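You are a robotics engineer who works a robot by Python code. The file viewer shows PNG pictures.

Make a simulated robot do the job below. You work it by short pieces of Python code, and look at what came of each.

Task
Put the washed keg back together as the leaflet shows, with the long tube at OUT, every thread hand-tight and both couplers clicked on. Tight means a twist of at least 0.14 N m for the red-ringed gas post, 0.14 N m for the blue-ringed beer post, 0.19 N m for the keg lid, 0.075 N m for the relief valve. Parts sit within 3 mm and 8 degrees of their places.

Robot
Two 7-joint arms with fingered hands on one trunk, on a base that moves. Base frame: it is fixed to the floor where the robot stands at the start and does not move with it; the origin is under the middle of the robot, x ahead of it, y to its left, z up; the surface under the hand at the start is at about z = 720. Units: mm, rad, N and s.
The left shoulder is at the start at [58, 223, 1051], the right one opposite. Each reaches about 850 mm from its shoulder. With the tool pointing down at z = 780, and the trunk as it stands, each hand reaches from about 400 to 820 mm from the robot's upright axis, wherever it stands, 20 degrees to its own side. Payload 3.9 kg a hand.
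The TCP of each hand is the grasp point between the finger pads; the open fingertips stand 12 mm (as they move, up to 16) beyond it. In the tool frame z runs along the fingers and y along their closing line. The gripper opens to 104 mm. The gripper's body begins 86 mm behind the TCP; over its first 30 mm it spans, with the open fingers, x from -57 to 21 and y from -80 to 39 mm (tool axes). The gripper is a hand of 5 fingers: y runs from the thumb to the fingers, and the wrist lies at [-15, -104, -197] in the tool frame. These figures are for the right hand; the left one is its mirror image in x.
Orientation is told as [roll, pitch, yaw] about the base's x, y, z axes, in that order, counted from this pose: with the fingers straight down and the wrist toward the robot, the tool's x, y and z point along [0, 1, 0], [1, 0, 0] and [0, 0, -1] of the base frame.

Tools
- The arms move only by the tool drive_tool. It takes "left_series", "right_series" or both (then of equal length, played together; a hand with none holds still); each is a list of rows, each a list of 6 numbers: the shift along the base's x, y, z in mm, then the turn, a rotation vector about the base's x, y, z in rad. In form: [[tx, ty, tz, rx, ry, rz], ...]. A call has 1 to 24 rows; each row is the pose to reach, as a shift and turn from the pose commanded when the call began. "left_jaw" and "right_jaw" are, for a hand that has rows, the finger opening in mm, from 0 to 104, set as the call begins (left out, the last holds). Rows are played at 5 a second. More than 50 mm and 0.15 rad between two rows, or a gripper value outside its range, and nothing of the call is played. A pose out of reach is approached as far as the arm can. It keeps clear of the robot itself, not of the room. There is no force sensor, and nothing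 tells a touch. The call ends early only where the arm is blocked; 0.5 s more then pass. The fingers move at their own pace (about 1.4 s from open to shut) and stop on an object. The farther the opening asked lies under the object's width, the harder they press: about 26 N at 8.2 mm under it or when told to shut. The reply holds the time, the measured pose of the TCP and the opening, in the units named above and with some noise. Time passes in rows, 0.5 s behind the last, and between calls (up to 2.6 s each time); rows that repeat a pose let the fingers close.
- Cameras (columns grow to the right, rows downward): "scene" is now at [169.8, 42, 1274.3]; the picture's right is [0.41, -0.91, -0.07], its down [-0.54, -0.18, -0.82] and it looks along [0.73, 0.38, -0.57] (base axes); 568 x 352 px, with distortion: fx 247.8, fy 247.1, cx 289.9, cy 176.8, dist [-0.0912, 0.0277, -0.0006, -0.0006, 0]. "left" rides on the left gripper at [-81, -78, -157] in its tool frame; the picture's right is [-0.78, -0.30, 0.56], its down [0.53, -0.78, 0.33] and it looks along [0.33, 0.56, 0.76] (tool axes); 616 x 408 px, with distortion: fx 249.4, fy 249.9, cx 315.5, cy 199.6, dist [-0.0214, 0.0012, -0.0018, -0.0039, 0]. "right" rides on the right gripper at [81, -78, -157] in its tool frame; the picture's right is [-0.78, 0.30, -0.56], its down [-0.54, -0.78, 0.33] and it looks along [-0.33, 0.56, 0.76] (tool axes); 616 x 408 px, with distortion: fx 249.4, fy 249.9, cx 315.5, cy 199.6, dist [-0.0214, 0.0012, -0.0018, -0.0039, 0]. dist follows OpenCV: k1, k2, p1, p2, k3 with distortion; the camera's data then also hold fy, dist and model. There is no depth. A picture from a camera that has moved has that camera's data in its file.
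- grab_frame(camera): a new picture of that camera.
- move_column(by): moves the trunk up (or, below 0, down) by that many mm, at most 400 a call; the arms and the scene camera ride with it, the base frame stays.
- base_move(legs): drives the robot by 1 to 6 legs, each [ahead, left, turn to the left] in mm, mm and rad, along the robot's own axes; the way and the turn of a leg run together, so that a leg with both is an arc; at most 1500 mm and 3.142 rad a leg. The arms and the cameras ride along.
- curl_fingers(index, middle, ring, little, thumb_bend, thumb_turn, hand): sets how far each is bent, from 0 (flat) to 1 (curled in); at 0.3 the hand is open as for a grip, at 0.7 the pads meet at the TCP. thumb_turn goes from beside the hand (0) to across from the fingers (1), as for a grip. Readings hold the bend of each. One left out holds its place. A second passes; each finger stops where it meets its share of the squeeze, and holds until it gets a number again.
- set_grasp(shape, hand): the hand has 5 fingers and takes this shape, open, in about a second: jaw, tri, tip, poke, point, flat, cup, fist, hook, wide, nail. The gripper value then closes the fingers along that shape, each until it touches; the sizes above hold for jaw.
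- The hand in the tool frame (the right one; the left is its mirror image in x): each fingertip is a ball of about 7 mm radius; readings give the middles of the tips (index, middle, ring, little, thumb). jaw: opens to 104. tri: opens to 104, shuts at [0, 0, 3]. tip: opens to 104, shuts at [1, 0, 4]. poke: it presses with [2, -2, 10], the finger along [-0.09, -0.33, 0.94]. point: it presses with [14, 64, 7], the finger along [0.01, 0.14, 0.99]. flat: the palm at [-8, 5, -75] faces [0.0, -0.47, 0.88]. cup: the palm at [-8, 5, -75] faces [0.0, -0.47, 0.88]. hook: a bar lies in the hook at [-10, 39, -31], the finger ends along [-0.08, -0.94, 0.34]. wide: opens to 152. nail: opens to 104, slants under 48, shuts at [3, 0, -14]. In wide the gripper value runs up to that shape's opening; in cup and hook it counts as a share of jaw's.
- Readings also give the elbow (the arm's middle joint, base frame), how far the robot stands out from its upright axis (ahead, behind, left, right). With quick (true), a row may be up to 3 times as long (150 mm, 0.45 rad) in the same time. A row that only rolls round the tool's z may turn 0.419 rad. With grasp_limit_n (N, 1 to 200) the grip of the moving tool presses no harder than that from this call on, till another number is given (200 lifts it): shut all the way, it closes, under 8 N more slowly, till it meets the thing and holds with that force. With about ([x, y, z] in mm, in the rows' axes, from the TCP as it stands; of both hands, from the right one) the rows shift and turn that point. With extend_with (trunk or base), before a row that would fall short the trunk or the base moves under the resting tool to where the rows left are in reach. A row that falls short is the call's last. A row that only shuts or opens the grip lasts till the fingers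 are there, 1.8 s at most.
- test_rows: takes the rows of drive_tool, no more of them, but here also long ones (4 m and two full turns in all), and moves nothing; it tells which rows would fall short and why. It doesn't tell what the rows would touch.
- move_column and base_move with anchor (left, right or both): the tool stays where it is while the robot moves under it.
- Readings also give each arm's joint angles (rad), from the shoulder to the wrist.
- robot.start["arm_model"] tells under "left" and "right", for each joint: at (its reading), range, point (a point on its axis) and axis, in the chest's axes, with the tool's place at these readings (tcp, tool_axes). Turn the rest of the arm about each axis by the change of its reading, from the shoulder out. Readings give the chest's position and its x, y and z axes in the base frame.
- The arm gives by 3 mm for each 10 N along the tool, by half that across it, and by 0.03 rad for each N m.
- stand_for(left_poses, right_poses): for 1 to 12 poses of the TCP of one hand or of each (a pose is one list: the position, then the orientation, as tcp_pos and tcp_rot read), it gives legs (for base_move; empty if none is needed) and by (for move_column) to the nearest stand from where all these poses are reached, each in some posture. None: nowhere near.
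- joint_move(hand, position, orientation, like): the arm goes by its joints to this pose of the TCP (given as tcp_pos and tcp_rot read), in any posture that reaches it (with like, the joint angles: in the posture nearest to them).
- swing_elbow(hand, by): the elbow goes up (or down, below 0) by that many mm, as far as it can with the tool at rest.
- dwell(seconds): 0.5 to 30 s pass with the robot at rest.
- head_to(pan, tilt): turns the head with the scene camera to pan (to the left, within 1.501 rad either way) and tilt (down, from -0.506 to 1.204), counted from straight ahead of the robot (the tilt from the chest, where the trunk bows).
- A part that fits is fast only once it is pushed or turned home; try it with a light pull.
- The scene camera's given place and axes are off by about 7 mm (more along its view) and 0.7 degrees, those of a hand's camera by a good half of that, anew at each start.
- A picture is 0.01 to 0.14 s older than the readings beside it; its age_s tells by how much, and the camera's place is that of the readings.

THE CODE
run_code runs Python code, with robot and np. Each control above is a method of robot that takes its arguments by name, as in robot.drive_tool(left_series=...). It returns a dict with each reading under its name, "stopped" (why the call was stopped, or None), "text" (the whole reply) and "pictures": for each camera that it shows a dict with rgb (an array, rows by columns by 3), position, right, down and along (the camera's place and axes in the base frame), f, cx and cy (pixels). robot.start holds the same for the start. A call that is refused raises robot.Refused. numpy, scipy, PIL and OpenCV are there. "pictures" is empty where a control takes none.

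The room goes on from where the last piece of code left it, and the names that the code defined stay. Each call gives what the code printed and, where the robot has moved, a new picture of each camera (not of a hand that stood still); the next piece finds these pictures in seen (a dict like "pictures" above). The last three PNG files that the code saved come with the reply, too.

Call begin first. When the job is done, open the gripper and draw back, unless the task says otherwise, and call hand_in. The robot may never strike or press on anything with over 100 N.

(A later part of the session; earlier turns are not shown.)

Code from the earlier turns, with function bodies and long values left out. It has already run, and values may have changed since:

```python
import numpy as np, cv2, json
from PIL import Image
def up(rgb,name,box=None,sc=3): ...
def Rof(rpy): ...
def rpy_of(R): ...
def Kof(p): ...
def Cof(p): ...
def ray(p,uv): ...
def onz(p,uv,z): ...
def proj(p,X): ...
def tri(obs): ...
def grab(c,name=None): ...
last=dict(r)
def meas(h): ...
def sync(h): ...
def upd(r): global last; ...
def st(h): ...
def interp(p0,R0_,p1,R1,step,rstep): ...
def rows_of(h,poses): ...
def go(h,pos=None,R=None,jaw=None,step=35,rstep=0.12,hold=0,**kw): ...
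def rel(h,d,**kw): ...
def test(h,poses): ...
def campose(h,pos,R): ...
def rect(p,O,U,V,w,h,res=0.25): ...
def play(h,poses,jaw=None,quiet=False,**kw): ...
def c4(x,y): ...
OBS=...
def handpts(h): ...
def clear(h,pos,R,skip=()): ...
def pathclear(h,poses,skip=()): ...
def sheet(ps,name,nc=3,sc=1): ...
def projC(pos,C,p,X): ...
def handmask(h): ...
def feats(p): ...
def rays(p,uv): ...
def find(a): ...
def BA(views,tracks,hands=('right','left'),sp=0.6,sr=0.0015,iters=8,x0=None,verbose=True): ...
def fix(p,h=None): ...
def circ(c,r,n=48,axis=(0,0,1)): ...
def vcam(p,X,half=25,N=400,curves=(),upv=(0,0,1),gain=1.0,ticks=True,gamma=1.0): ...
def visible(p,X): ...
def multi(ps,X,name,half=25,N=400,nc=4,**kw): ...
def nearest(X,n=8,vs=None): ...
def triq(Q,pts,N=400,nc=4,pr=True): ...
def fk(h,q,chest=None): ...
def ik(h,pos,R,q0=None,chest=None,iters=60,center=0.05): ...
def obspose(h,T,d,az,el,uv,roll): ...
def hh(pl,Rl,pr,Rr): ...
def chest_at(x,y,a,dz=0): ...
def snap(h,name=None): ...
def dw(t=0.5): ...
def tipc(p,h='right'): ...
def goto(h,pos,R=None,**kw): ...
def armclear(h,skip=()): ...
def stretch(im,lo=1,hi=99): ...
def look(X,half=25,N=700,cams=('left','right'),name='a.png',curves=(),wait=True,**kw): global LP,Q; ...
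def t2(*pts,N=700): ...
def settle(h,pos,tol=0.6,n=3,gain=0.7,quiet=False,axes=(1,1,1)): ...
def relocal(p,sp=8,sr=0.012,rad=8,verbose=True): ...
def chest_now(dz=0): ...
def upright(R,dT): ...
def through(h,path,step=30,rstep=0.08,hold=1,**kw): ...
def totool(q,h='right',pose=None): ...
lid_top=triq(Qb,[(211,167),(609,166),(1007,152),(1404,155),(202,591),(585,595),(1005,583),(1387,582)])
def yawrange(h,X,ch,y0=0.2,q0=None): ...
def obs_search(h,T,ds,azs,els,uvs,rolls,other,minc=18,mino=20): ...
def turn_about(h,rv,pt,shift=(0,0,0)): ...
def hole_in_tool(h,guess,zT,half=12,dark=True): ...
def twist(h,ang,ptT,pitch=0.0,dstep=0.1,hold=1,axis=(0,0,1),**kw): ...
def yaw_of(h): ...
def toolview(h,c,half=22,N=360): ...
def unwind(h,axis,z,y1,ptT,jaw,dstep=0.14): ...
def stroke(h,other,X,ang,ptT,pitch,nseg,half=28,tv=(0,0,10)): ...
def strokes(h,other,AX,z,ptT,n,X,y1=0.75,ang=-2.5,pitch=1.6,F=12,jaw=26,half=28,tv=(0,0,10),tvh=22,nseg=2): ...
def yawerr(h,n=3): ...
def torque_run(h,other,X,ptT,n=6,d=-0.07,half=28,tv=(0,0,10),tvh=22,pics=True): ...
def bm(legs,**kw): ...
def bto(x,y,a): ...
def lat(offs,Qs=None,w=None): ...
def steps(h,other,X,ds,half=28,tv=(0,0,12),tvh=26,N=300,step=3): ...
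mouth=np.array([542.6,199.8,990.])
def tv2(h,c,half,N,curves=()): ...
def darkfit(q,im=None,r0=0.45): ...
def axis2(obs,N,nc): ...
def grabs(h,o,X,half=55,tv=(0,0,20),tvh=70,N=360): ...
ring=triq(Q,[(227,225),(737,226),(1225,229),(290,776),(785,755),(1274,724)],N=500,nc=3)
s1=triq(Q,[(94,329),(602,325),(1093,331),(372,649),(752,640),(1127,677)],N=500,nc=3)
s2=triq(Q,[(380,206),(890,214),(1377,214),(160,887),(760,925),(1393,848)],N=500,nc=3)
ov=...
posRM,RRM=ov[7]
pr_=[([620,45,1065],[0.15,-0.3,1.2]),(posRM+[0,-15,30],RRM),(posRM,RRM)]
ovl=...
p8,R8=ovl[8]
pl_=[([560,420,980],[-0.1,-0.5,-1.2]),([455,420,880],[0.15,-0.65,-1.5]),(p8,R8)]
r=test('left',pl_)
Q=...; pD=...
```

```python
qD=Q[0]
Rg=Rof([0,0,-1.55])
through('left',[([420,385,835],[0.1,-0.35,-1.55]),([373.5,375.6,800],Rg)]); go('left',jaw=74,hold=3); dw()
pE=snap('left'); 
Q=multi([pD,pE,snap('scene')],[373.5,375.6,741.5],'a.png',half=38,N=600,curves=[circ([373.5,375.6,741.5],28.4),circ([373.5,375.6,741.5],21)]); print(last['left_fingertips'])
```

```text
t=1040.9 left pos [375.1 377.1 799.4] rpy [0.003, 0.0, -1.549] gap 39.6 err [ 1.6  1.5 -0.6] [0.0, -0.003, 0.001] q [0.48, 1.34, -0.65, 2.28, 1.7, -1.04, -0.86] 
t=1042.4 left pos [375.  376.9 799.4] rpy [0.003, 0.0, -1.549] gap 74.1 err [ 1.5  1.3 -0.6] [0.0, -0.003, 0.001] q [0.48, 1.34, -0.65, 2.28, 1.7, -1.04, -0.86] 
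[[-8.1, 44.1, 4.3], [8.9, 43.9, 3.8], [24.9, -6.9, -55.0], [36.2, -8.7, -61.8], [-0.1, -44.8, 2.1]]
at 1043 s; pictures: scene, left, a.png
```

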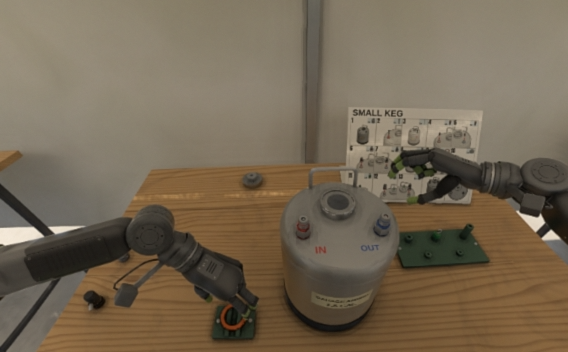

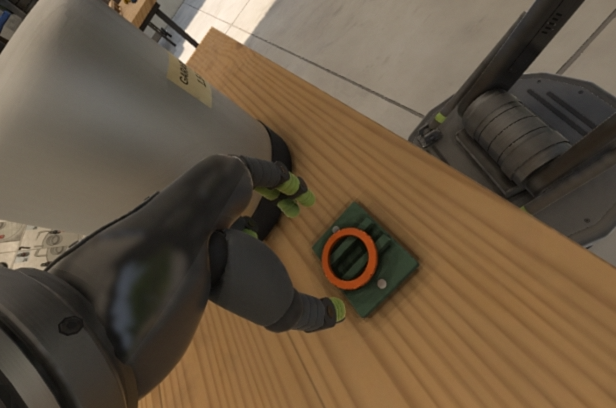

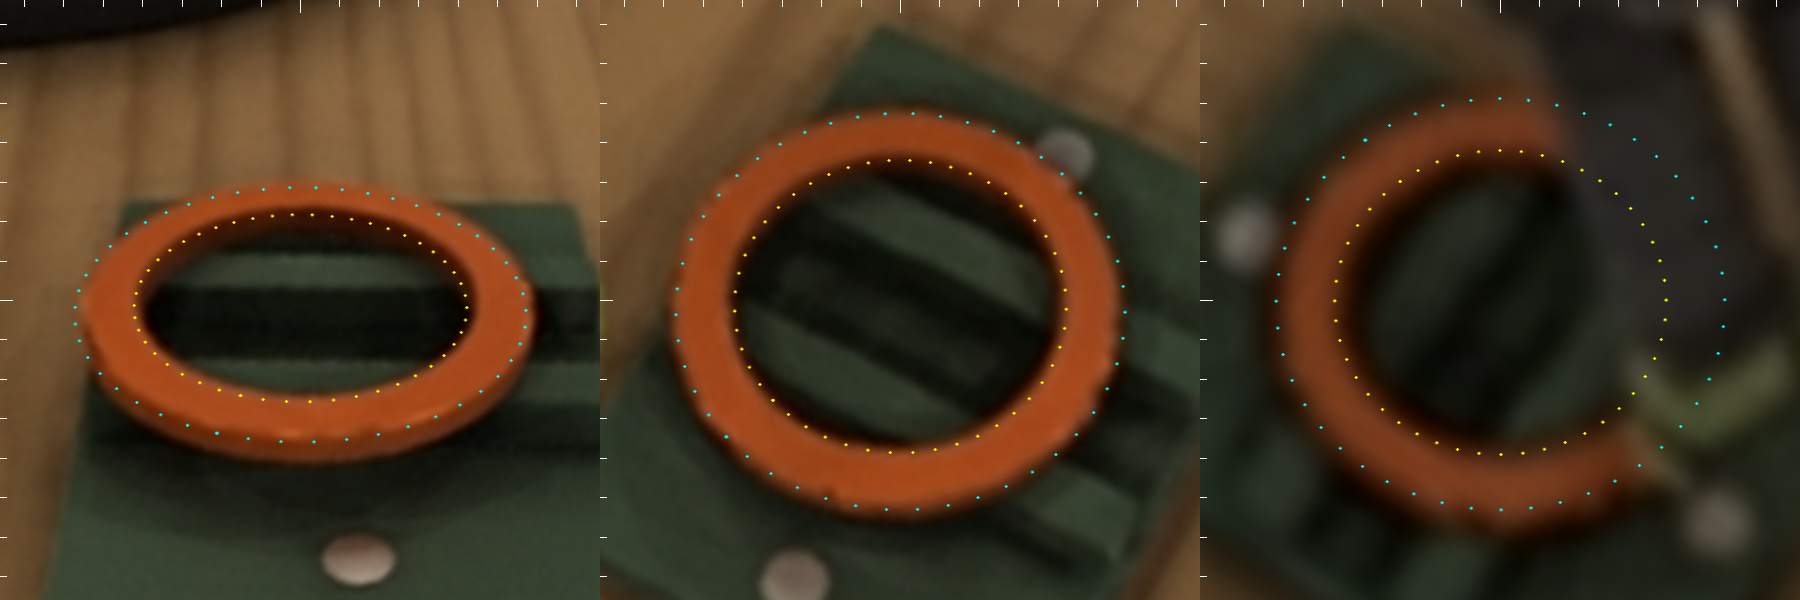

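```python
ring=np.array([373.3,375.8,742.])
tg=ring[:2]-(Rg@[0,-0.5,0])[:2]
goto('left',np.r_[tg,756],Rg,jaw=68,step=15,hold=1); settle('left',np.r_[tg,756]); dw()
zt=meas('left')[0][2]-742; a0=tv2('left',(0,0,zt),50,600,[circ([0,-0.5,zt],28.4),circ([0,-0.5,zt],21)])[0]
goto('left',np.r_[tg,744.5],Rg,step=4,hold=1); settle('left',np.r_[tg,744]); dw()
zt=meas('left')[0][2]-742; a1=tv2('left',(0,0,zt),50,600,[circ([0,-0.5,zt],28.4),circ([0,-0.5,zt],21)])[0]
sheet([a0,a1,stretch(vcam(snap('scene'),ring,50,600)[0])],'a.png',3); print(zt,last['left_fingertips'])
```

```text
t=1044.5 left pos [372.7 375.9 753.9] rpy [0.001, -0.003, -1.549] gap 68.4 err [ 0.89  1.9  -2.7 ] [-0.003, -0.002, 0.002] q [0.41, 1.28, -0.71, 2.22, 1.61, -0.98, -0.92] 
settled left [373.5 375.4 756.9] res [0.19 0.1  0.9 ] [-0.001, -0.002, -1.551]
t=1047.8 left pos [372.9 374.7 745.2] rpy [0.001, -0.002, -1.55] gap 68.4 err [1.43 1.85 1.03] [-0.004, -0.003, 0.001] q [0.39, 1.26, -0.72, 2.2, 1.59, -0.97, -0.92] 
settled left [373.8 375.  743.9] res [ 0.49 -0.3  -0.1 ] [-0.004, 0.008, -1.552]
1.8999999999999773 [[-9.1, 39.8, 3.7], [9.4, 40.7, 4.4], [24.9, -6.9, -55.0], [36.2, -8.7, -61.8], [0.4, -42.2, 2.8]]
at 1050 s; pictures: scene, left, a.png
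```

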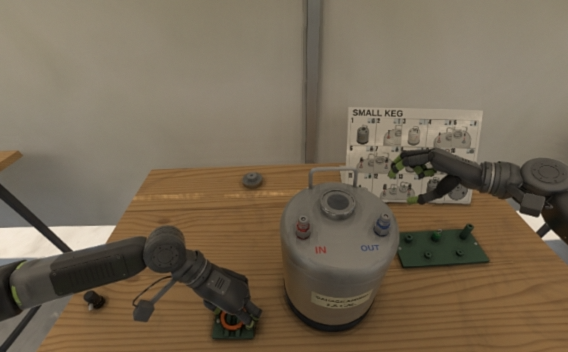

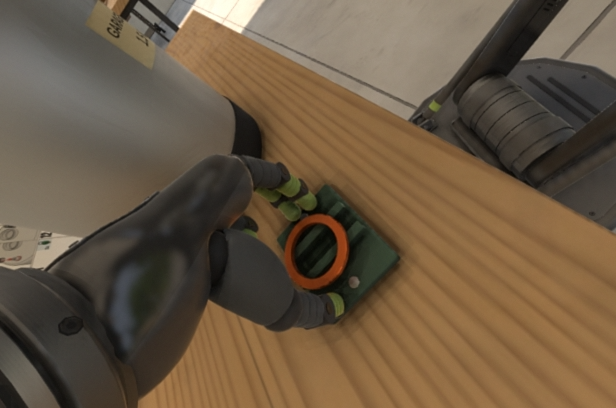

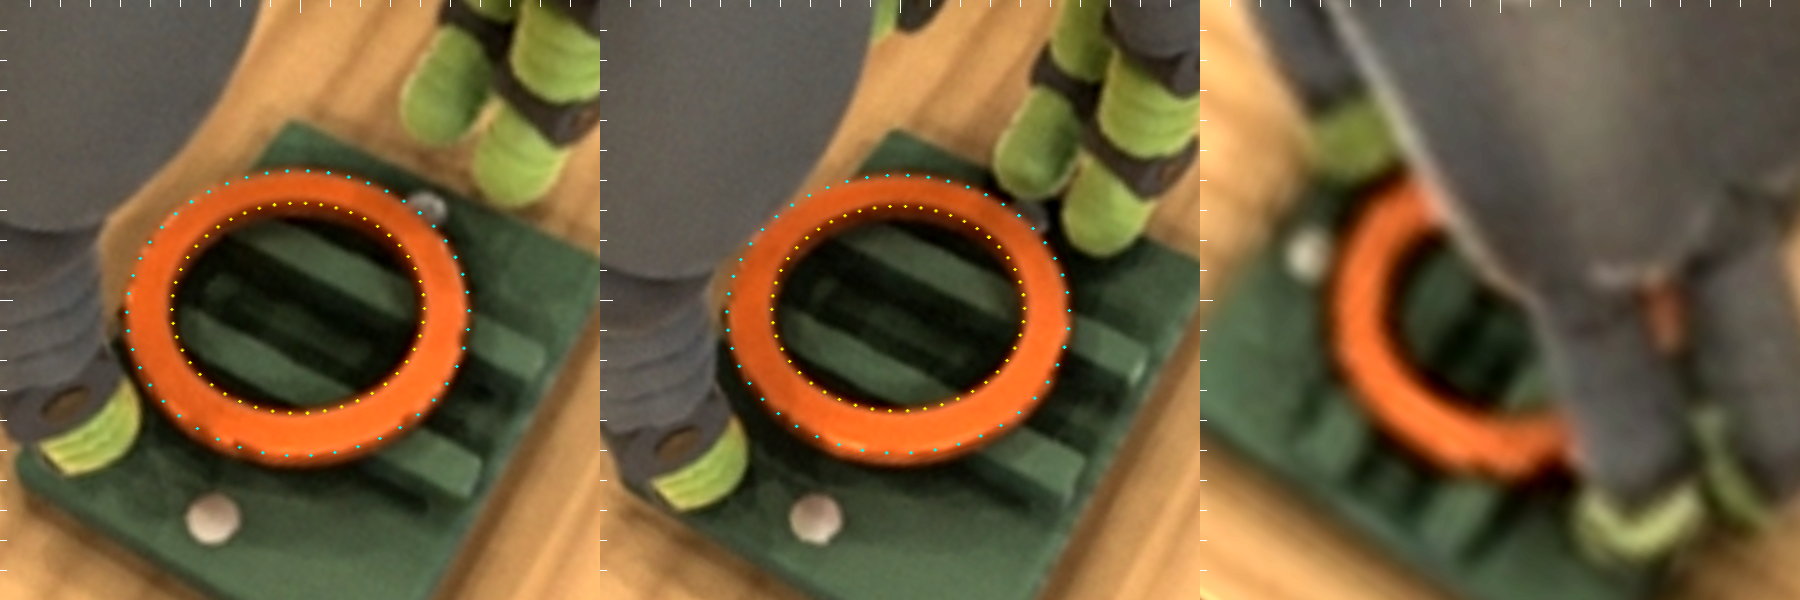

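```python
cvr=[circ([0,-0.5,1.9],28.4),circ([0,-0.5,1.9],21)]
go('left',jaw=0,hold=12,grasp_limit_n=3); dw(); print(last['left_fingertips'])
a0=tv2('left',(0,0,2),50,600,cvr)[0]
rel('left',[0,0,10],step=3,hold=1); dw(); print(last['left_fingertips'])
a1=tv2('left',(0,0,2),50,600,cvr)[0]
sheet([a0,a1,stretch(vcam(snap('scene'),ring,50,600)[0])],'a.png',3)
```

```text
t=1053.4 left pos [373.8 374.9 743.9] rpy [-0.004, 0.008, -1.551] gap 49.9 err [ 2.1   1.21 -0.27] [0.006, 0.002, 0.0] q [0.4, 1.26, -0.73, 2.2, 1.58, -0.98, -0.92] 
[[-7.9, 30.0, 3.3], [9.1, 30.6, 4.1], [25.1, -5.6, -60.0], [37.0, -6.6, -66.1], [-0.6, -36.0, 3.0]]
t=1055.1 left pos [373.4 375.7 753.8] rpy [-0.004, 0.008, -1.551] gap 49.9 err [ 1.7   2.01 -0.37] [0.006, 0.002, 0.0] q [0.41, 1.27, -0.71, 2.21, 1.6, -1.0, -0.9] 
[[-7.9, 30.0, 3.3], [9.1, 30.6, 4.1], [25.1, -5.6, -60.0], [37.0, -6.6, -66.1], [-0.6, -36.0, 3.0]]
at 1056 s; pictures: scene, left, a.png
```

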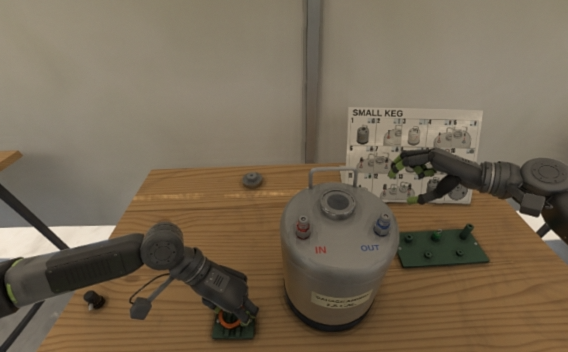

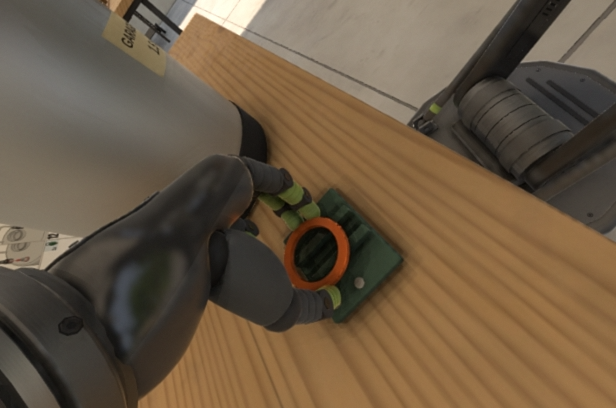

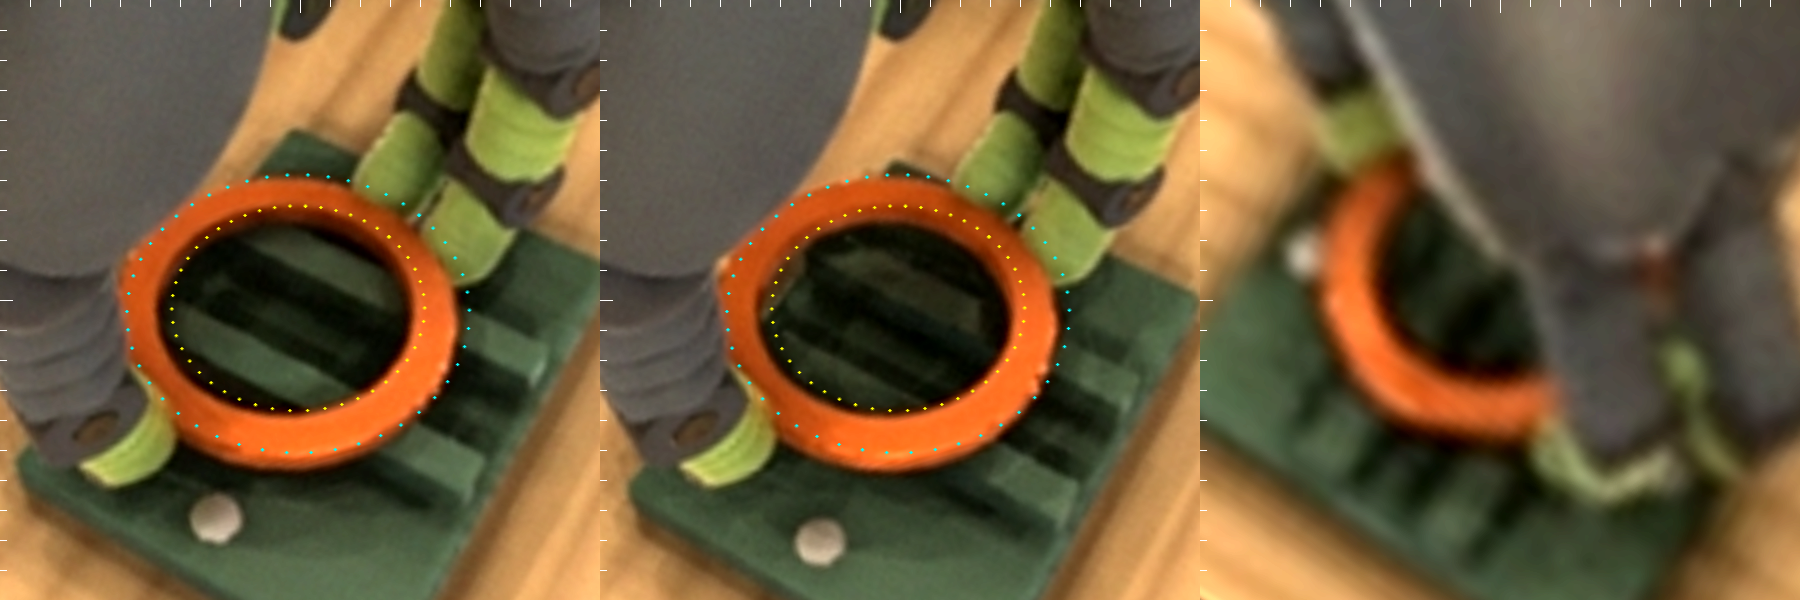

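```python
Rg2=Rof([0,0,-0.7])
pl_=[([375,385,850],Rg),([390,400,960],[0,0,-1.4]),([430,370,1050],[0,0,-1.1]),([520,240,1055],Rg2),(np.r_[mouth[:2],1050],Rg2)]
print(pathclear('left',pl_,skip=('ring',)),hh(np.r_[mouth[:2],1000],Rg2,*meas('right'))); r=test('left',pl_)
if 'every row' in r['text']:
    through('left',pl_,step=20,rstep=0.06); print(last['left_fingertips'])
    go('left',np.r_[mouth[:2],1018],Rg2,step=8,hold=1)
    look(mouth+[0,0,14],50,620,cams=('left','right','scene'))
```

```text
[(29.6, 'table'), (45.4, 'keg'), (35.2, 'keg'), (24.0, 'handle2'), (17.4, 'handle3')] 61.763464052846714
every row is in reach
left fingertips at the last pose, as now bent (base frame): [[562.0, 176.0, 1046.0], [573.0, 189.0, 1046.0], [555.0, 224.0, 1110.0], [562.0, 234.0, 1116.0], [516.0, 225.0, 1047.0]]
t=1063.0 left pos [ 543.6  200.5 1048.4] rpy [0.0, 0.007, -0.704] gap 49.9 err [ 1.   0.7 -1.6] [0.005, 0.005, -0.004] q [1.54, 0.51, -0.9, 1.93, 1.28, -1.66, 0.57] 
[[-7.9, 30.0, 3.3], [9.1, 30.6, 4.1], [25.1, -5.6, -60.0], [37.0, -6.6, -66.1], [-0.6, -36.0, 3.0]]
t=1064.2 left pos [ 544.   201.7 1015.2] rpy [0.0, 0.007, -0.704] gap 49.9 err [ 1.4  1.9 -2.8] [0.005, 0.005, -0.004] q [1.47, 0.53, -0.92, 1.98, 1.22, -1.61, 0.58]
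at 1065 s; pictures: scene, left, a.png
```

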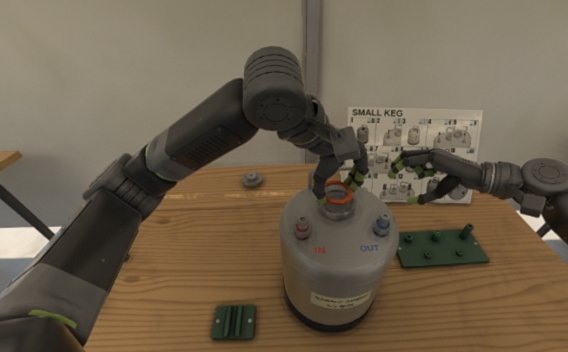

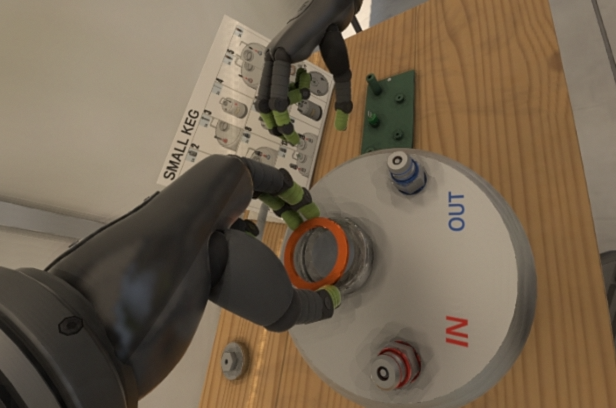

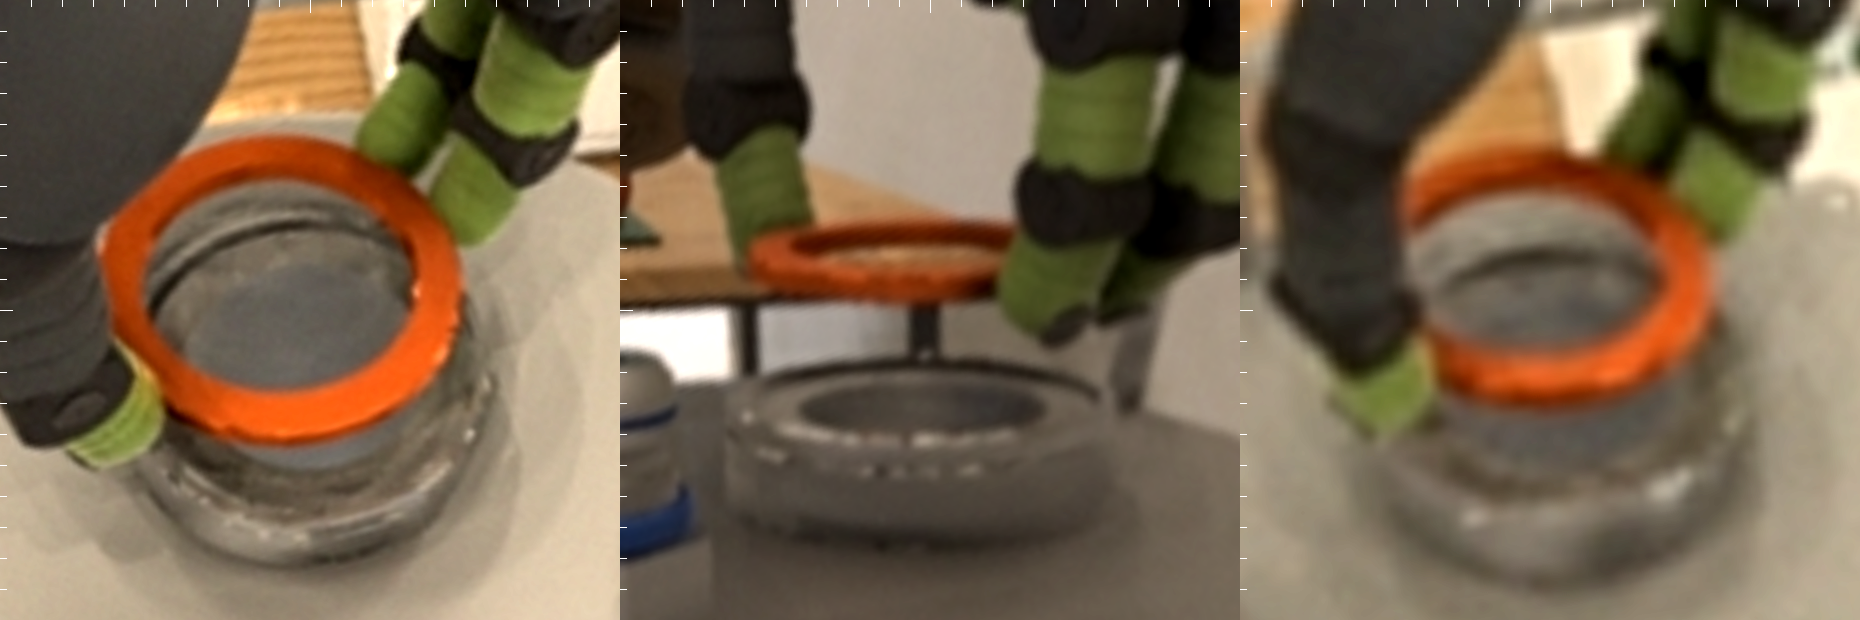

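```python
d=lat([-4.4,0.3,-3.6])
rel('left',np.r_[-d,-8],step=4,hold=2)
look(mouth+[0,0,6],45,620,cams=('left','right','scene'))
```

```text
A [[0.13, -0.99], [1.0, 0.03], [0.07, -1.0]] x [0.17 4.04] res [ 0.42 -0.02 -0.41]
t=1065.7 left pos [ 543.4  197.2 1010.2] rpy [0.0, 0.007, -0.704] gap 49.9 err [0.97 1.44 0.2 ] [0.005, 0.005, -0.004] q [1.46, 0.52, -0.93, 1.98, 1.2, -1.6, 0.58]
at 1066 s; pictures: scene, left, a.png
```

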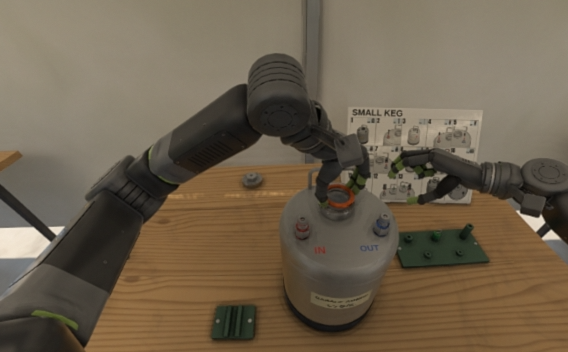

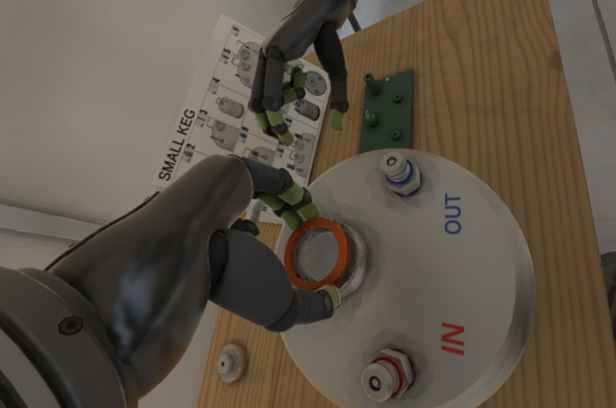

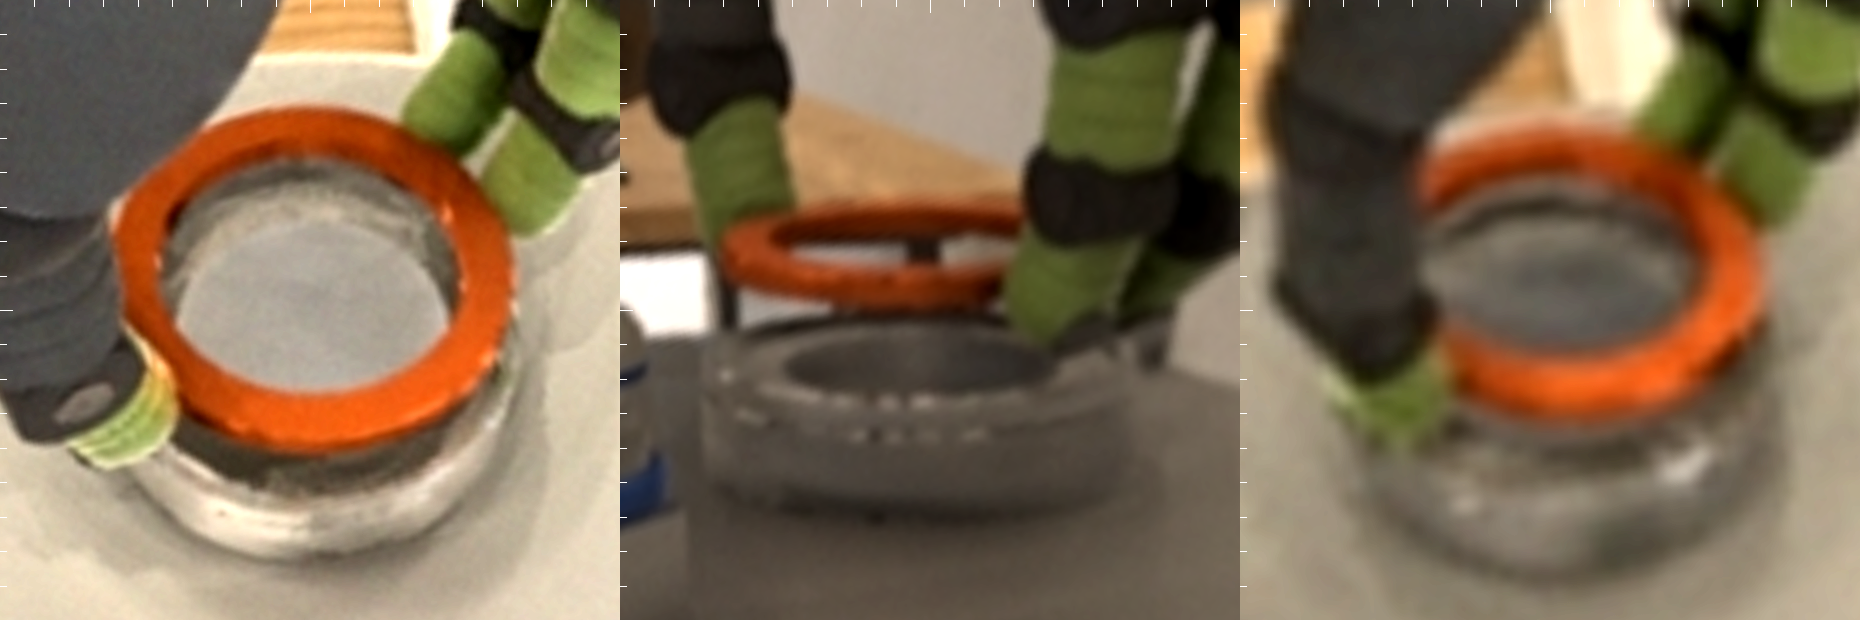

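```python
rel('left',[0,0,-9],step=3,hold=2)
look(mouth+[0,0,3],42,620,cams=('left','right','scene'),curves=[circ(mouth,31.3)])
```

```text
t=1067.3 left pos [ 544.6  197.3 1002.7] rpy [0.0, 0.005, -0.704] gap 50.0 err [2.17 1.54 1.7 ] [0.003, 0.004, -0.004] q [1.44, 0.53, -0.94, 1.99, 1.19, -1.59, 0.58]
at 1068 s; pictures: scene, left, a.png
```

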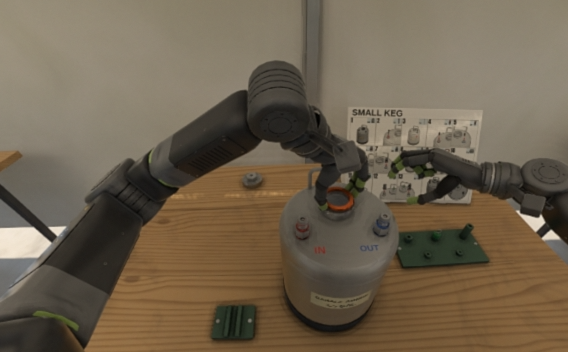

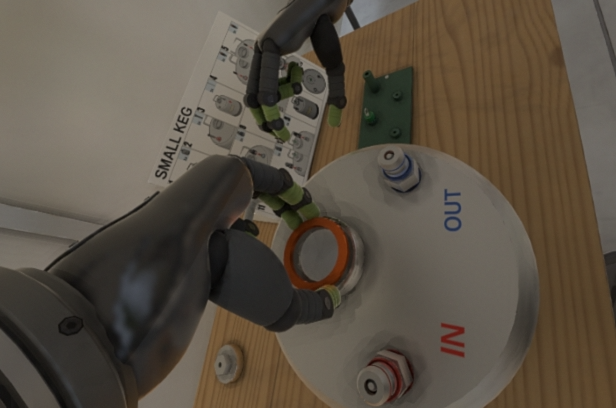

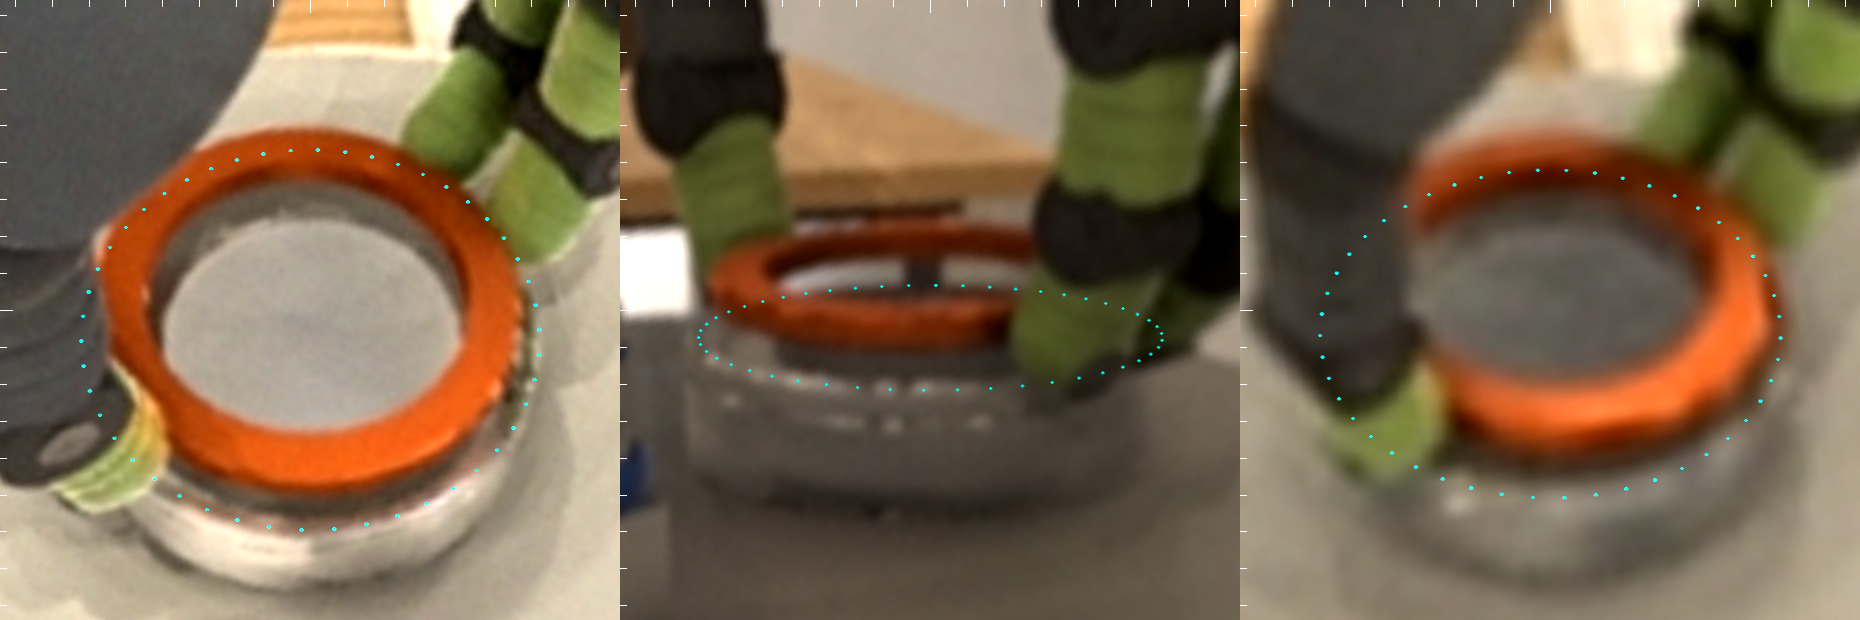

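```python
rel('left',[-0.2,-0.2,-1.8],step=3,hold=2)
a=[];b=[]; grabs('left','right',mouth,half=42,tv=(0,0,8),tvh=45,N=460)
go('left',jaw=56,hold=3); grabs('left','right',mouth,half=42,tv=(0,0,8),tvh=45,N=460)
go('left',jaw=64,hold=2,quiet=True); rel('left',[0,0,35],step=10,hold=1); 
sheet(a+b,'b.png',len(a))
look(mouth,42,620,cams=('left','right','scene'))
```

```text
t=1068.6 left pos [ 544.5  197.9 1001.6] rpy [0.0, 0.0, -0.704] gap 49.9 err [2.27 2.34 2.4 ] [0.0, 0.0, -0.004] q [1.44, 0.53, -0.94, 1.99, 1.19, -1.59, 0.58] 
t=1070.5 left pos [544.8 197.6 998.2] rpy [-0.001, 0.005, -0.702] gap 55.7 err [ 2.57  2.04 -1.  ] [0.002, 0.004, -0.002] q [1.44, 0.53, -0.94, 1.99, 1.19, -1.59, 0.58] 
t=1073.3 left pos [ 545.1  198.9 1033.9] rpy [-0.001, 0.005, -0.702] gap 64.0 err [ 2.87  3.34 -0.3 ] [0.002, 0.004, -0.002] q [1.52, 0.52, -0.92, 1.95, 1.25, -1.63, 0.58]
at 1074 s; pictures: scene, left, b.png, a.png
```

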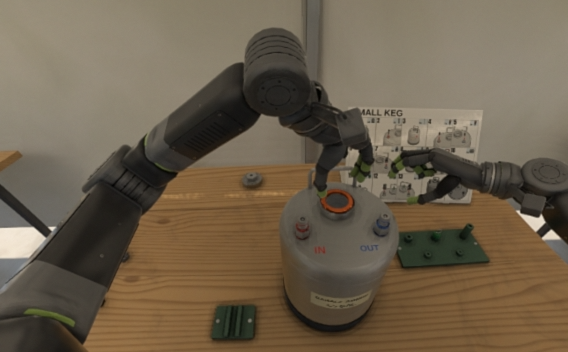

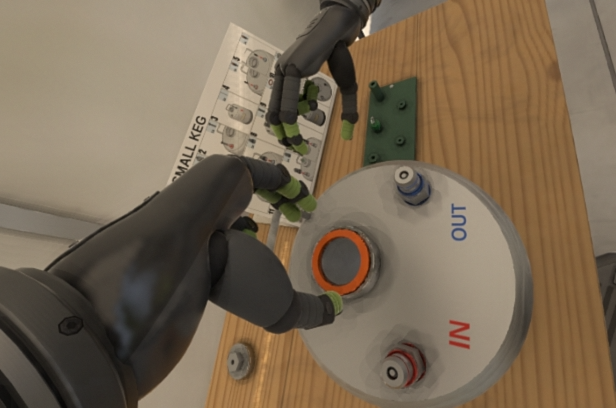

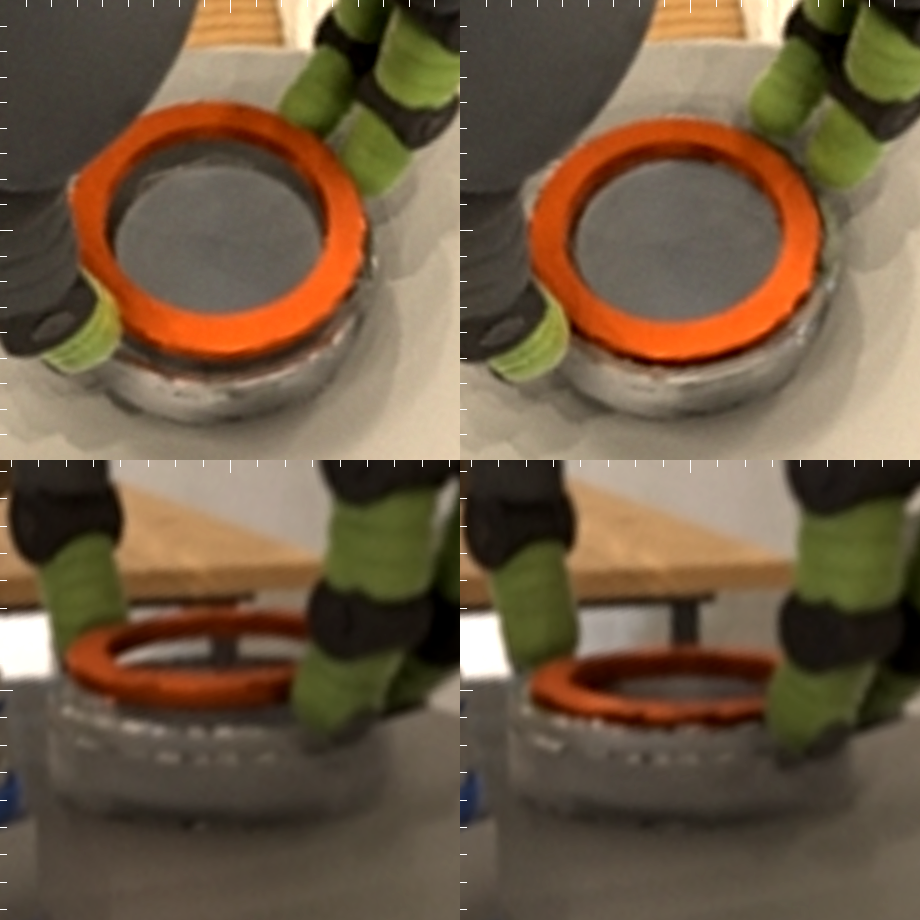

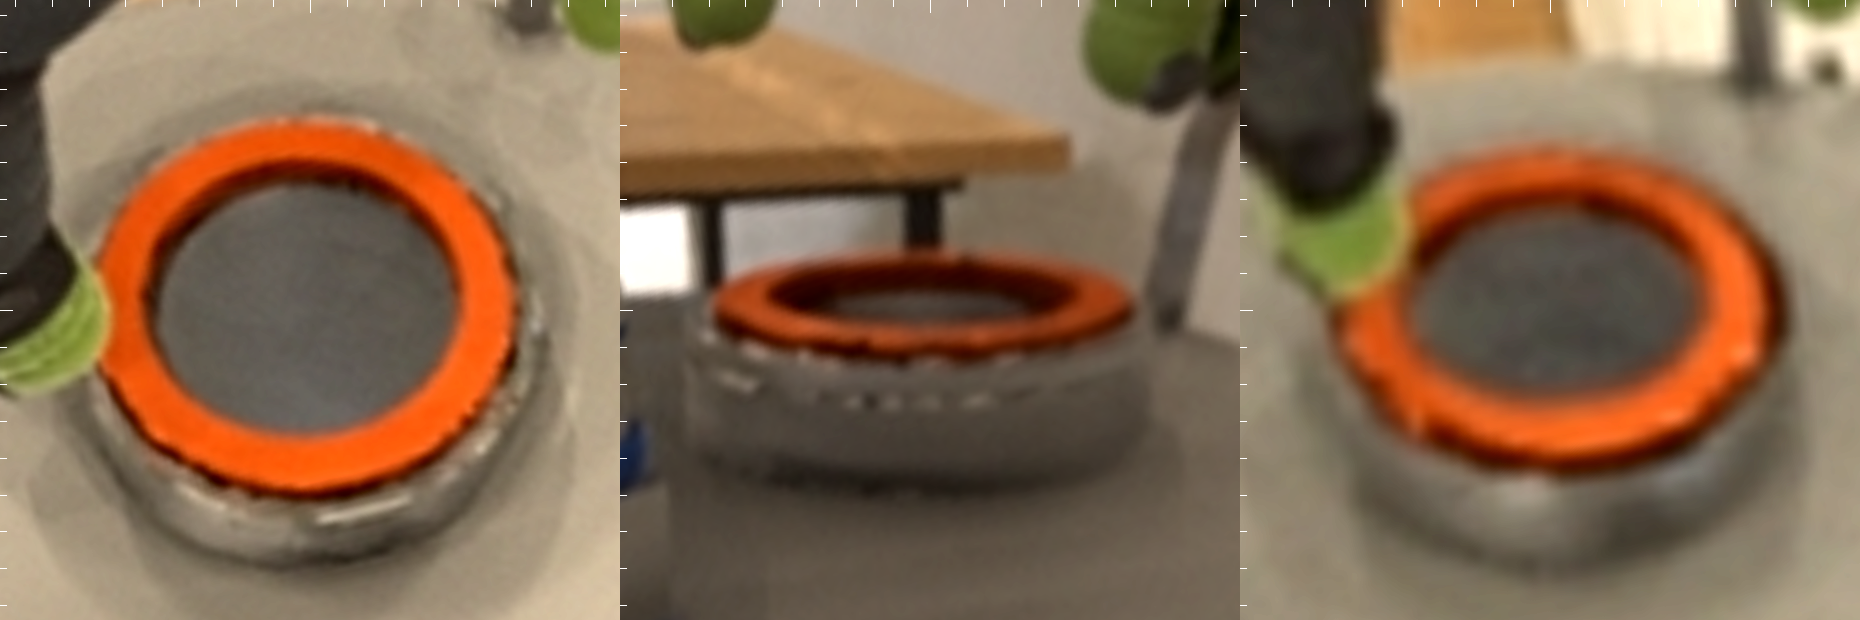

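```python
OBS['ring']=(369,374,50,737)
rel('left',[0,0,30],quiet=True)
pl_=[([600,380,1060],[0,0,-0.5]),([800,520,930],[0,0,-0.9]),([815,529,830],[0,0,-0.9])]
print(pathclear('left',pl_)); r=test('left',pl_+[([821,529,750],[0,0,-0.9]),([821,529,750],[0,0,0.6])])
LV=[]
if 'every row' in r['text']:
    through('left',pl_); dw(); LV.append(snap('left')); print(armclear('left'))
    go('left',[821,529,810],[0,0,0.5],hold=1); dw(); LV.append(snap('left'))
    LV.append(snap('right')); LV.append(snap('scene'))
    Q=[vcam(p,lid_top,50,560)[1] for p in LV]; sheet([stretch(q['rgb']) for q in Q],'a.png',2)
```

```text
[(26.9, 'handle2'), (94.5, 'handle1'), (66.2, 'lid')]
left hand would fall short: row 2, 3, 4, 5 (row 2: the arm is stretched; short by 38.0 mm and 0.052 rad; another posture of the arm reaches the last pose; with extend_with the robot looks for a place from which the rows are in reach)
left fingertips at the last pose, as now bent (base frame): [[859.0, 546.0, 746.0], [849.0, 560.0, 746.0], [802.0, 547.0, 805.0], [795.0, 556.0, 812.0], [789.0, 508.0, 747.0]]
at 1074 s; pictures: scene, left
```

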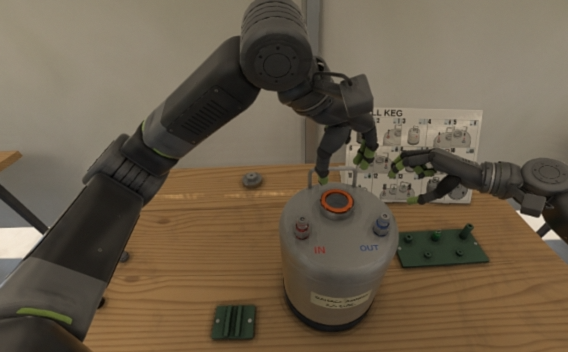

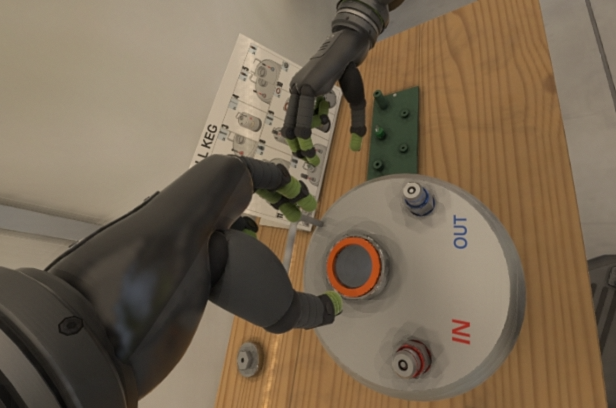

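```python
for y in (-0.6,-0.3,0,0.3,0.6,0.9):
    print(y,[(round(ik('left',P_,[0,0,y])[1]),round(float(ik('left',P_,[0,0,y])[2]),2),round(float(ik('left',P_,[0,0,y])[0][3]),2)) for P_ in ([821,529,748],[821,529,830],[780,510,930])])
pl_=[([600,380,1060],[0,0,-0.3]),([780,510,930],[0,0,0.1]),([815,529,830],[0,0,0.1])]
r=test('left',pl_+[([821,529,748],[0,0,0.1]),([821,529,748],[0,0,0.7])])
```

```text
-0.6 [(62, 0.25, 0.28), (43, 0.25, 0.28), (0, 0.53, 0.56)]
-0.3 [(34, 0.25, 0.28), (12, 0.0, 0.03), (0, 0.81, 0.84)]
0 [(9, 0.21, 0.24), (0, 0.43, 0.47), (0, 0.83, 0.99)]
0.3 [(0, 0.24, 0.27), (0, 0.55, 0.59), (0, 0.76, 1.04)]
0.6 [(2, 0.09, 0.13), (0, 0.5, 0.54), (0, 0.65, 1.01)]
0.9 [(21, 0.29, 0.32), (0, 0.1, 0.13), (0, 0.53, 0.9)]
left hand would fall short: row 5 (row 5: the arm is stretched; short by 1.0 mm and 0.087 rad; the last pose is in reach with the trunk moved by -100.0 mm; with extend_with the robot looks for a place from which the rows are in reach)
left fingertips at the last pose, as now bent (base frame): [[857.0, 550.0, 744.0], [846.0, 563.0, 744.0], [801.0, 545.0, 803.0], [793.0, 553.0, 810.0], [792.0, 505.0, 745.0]]
at 1074 s; pictures: scene
```

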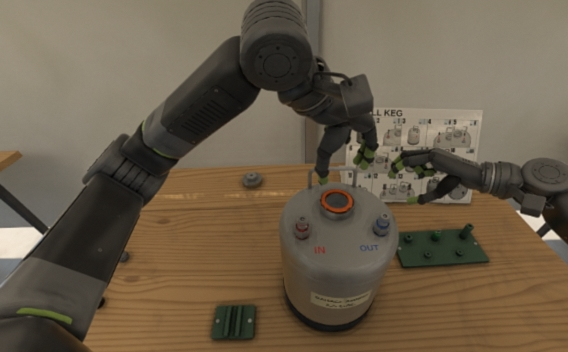

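```python
through('left',[([600,380,1060],[0,0,-0.3]),([700,470,960],[0,0,0.1])])
r=upd(robot.move_column(by=-80,anchor='both')); print(r['stopped'],last['chest position']); st('left'); st('right'); sync('left'); sync('right')
pl_=[([780,510,900],[0,0,0.0]),([815,529,820],[0,0,-0.25])]
r=test('left',pl_+[([821,529,748],[0,0,-0.1]),([821,529,748],[0,0,0.7])])
```

```text
t=1078.4 left pos [701.2 472.8 958.3] rpy [0.001, 0.001, 0.103] gap 64.0 err [ 1.2  2.8 -1.7] [0.001, 0.001, 0.003] q [1.37, 0.84, -0.91, 1.52, 0.94, -1.46, 0.6] 
None [118.3, 153.3, 1021.4]
t=1080.3 left pos [700.4 472.3 960.8] rpy [0.003, 0.001, 0.103] gap 64.0 err [0.4 2.3 0.8] [0.003, 0.001, 0.003] q [1.63, 0.85, -0.83, 1.58, 1.02, -1.67, 0.6] 
t=1080.3 right pos [645.1  77.  967.4] rpy [0.363, -0.697, 1.093] gap 53.5 err [-0.26 -2.03  0.37] [0.0, -0.001, 0.002] q [1.47, 0.8, -0.99, 1.55, 2.34, -0.9, -0.68] 
every row is in reach
left fingertips at the last pose, as now bent (base frame): [[856.0, 548.0, 743.0], [845.0, 561.0, 743.0], [800.0, 544.0, 801.0], [792.0, 552.0, 808.0], [791.0, 504.0, 744.0]]
at 1080 s; pictures: scene, left
```

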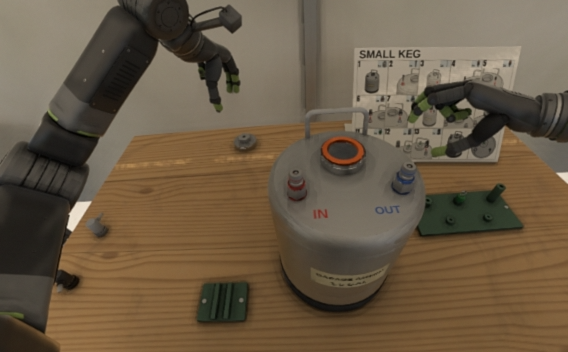

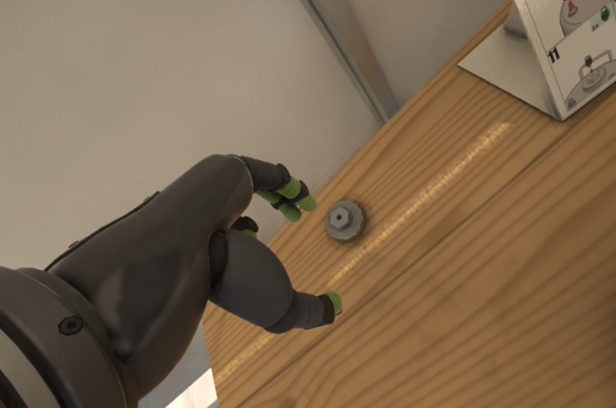

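```python
LV=[]
through('left',pl_); dw(); LV.append(snap('left'))
go('left',[821,529,800],[0,0,0.65],hold=1); dw(); LV.append(snap('left'))
LV.append(snap('right')); LV.append(snap('scene'))
Q=[vcam(p,lid_top,50,560)[1] for p in LV]; sheet([stretch(q['rgb']) for q in Q],'a.png',2)
```

```text
t=1082.6 left pos [814.7 528.7 819.9] rpy [-0.007, 0.0, -0.251] gap 64.0 err [-0.3 -0.3 -0.1] [-0.007, 0.002, -0.001] q [1.52, 0.64, -0.81, 0.83, 1.14, -1.2, -0.23] 
t=1085.2 left pos [821.8 527.6 798.3] rpy [-0.009, 0.002, 0.644] gap 64.0 err [ 0.8 -1.4 -1.7] [-0.008, -0.004, -0.006] q [1.51, 0.56, -0.95, 0.95, 0.6, -1.38, 0.9]
at 1086 s; pictures: scene, left, a.png
```

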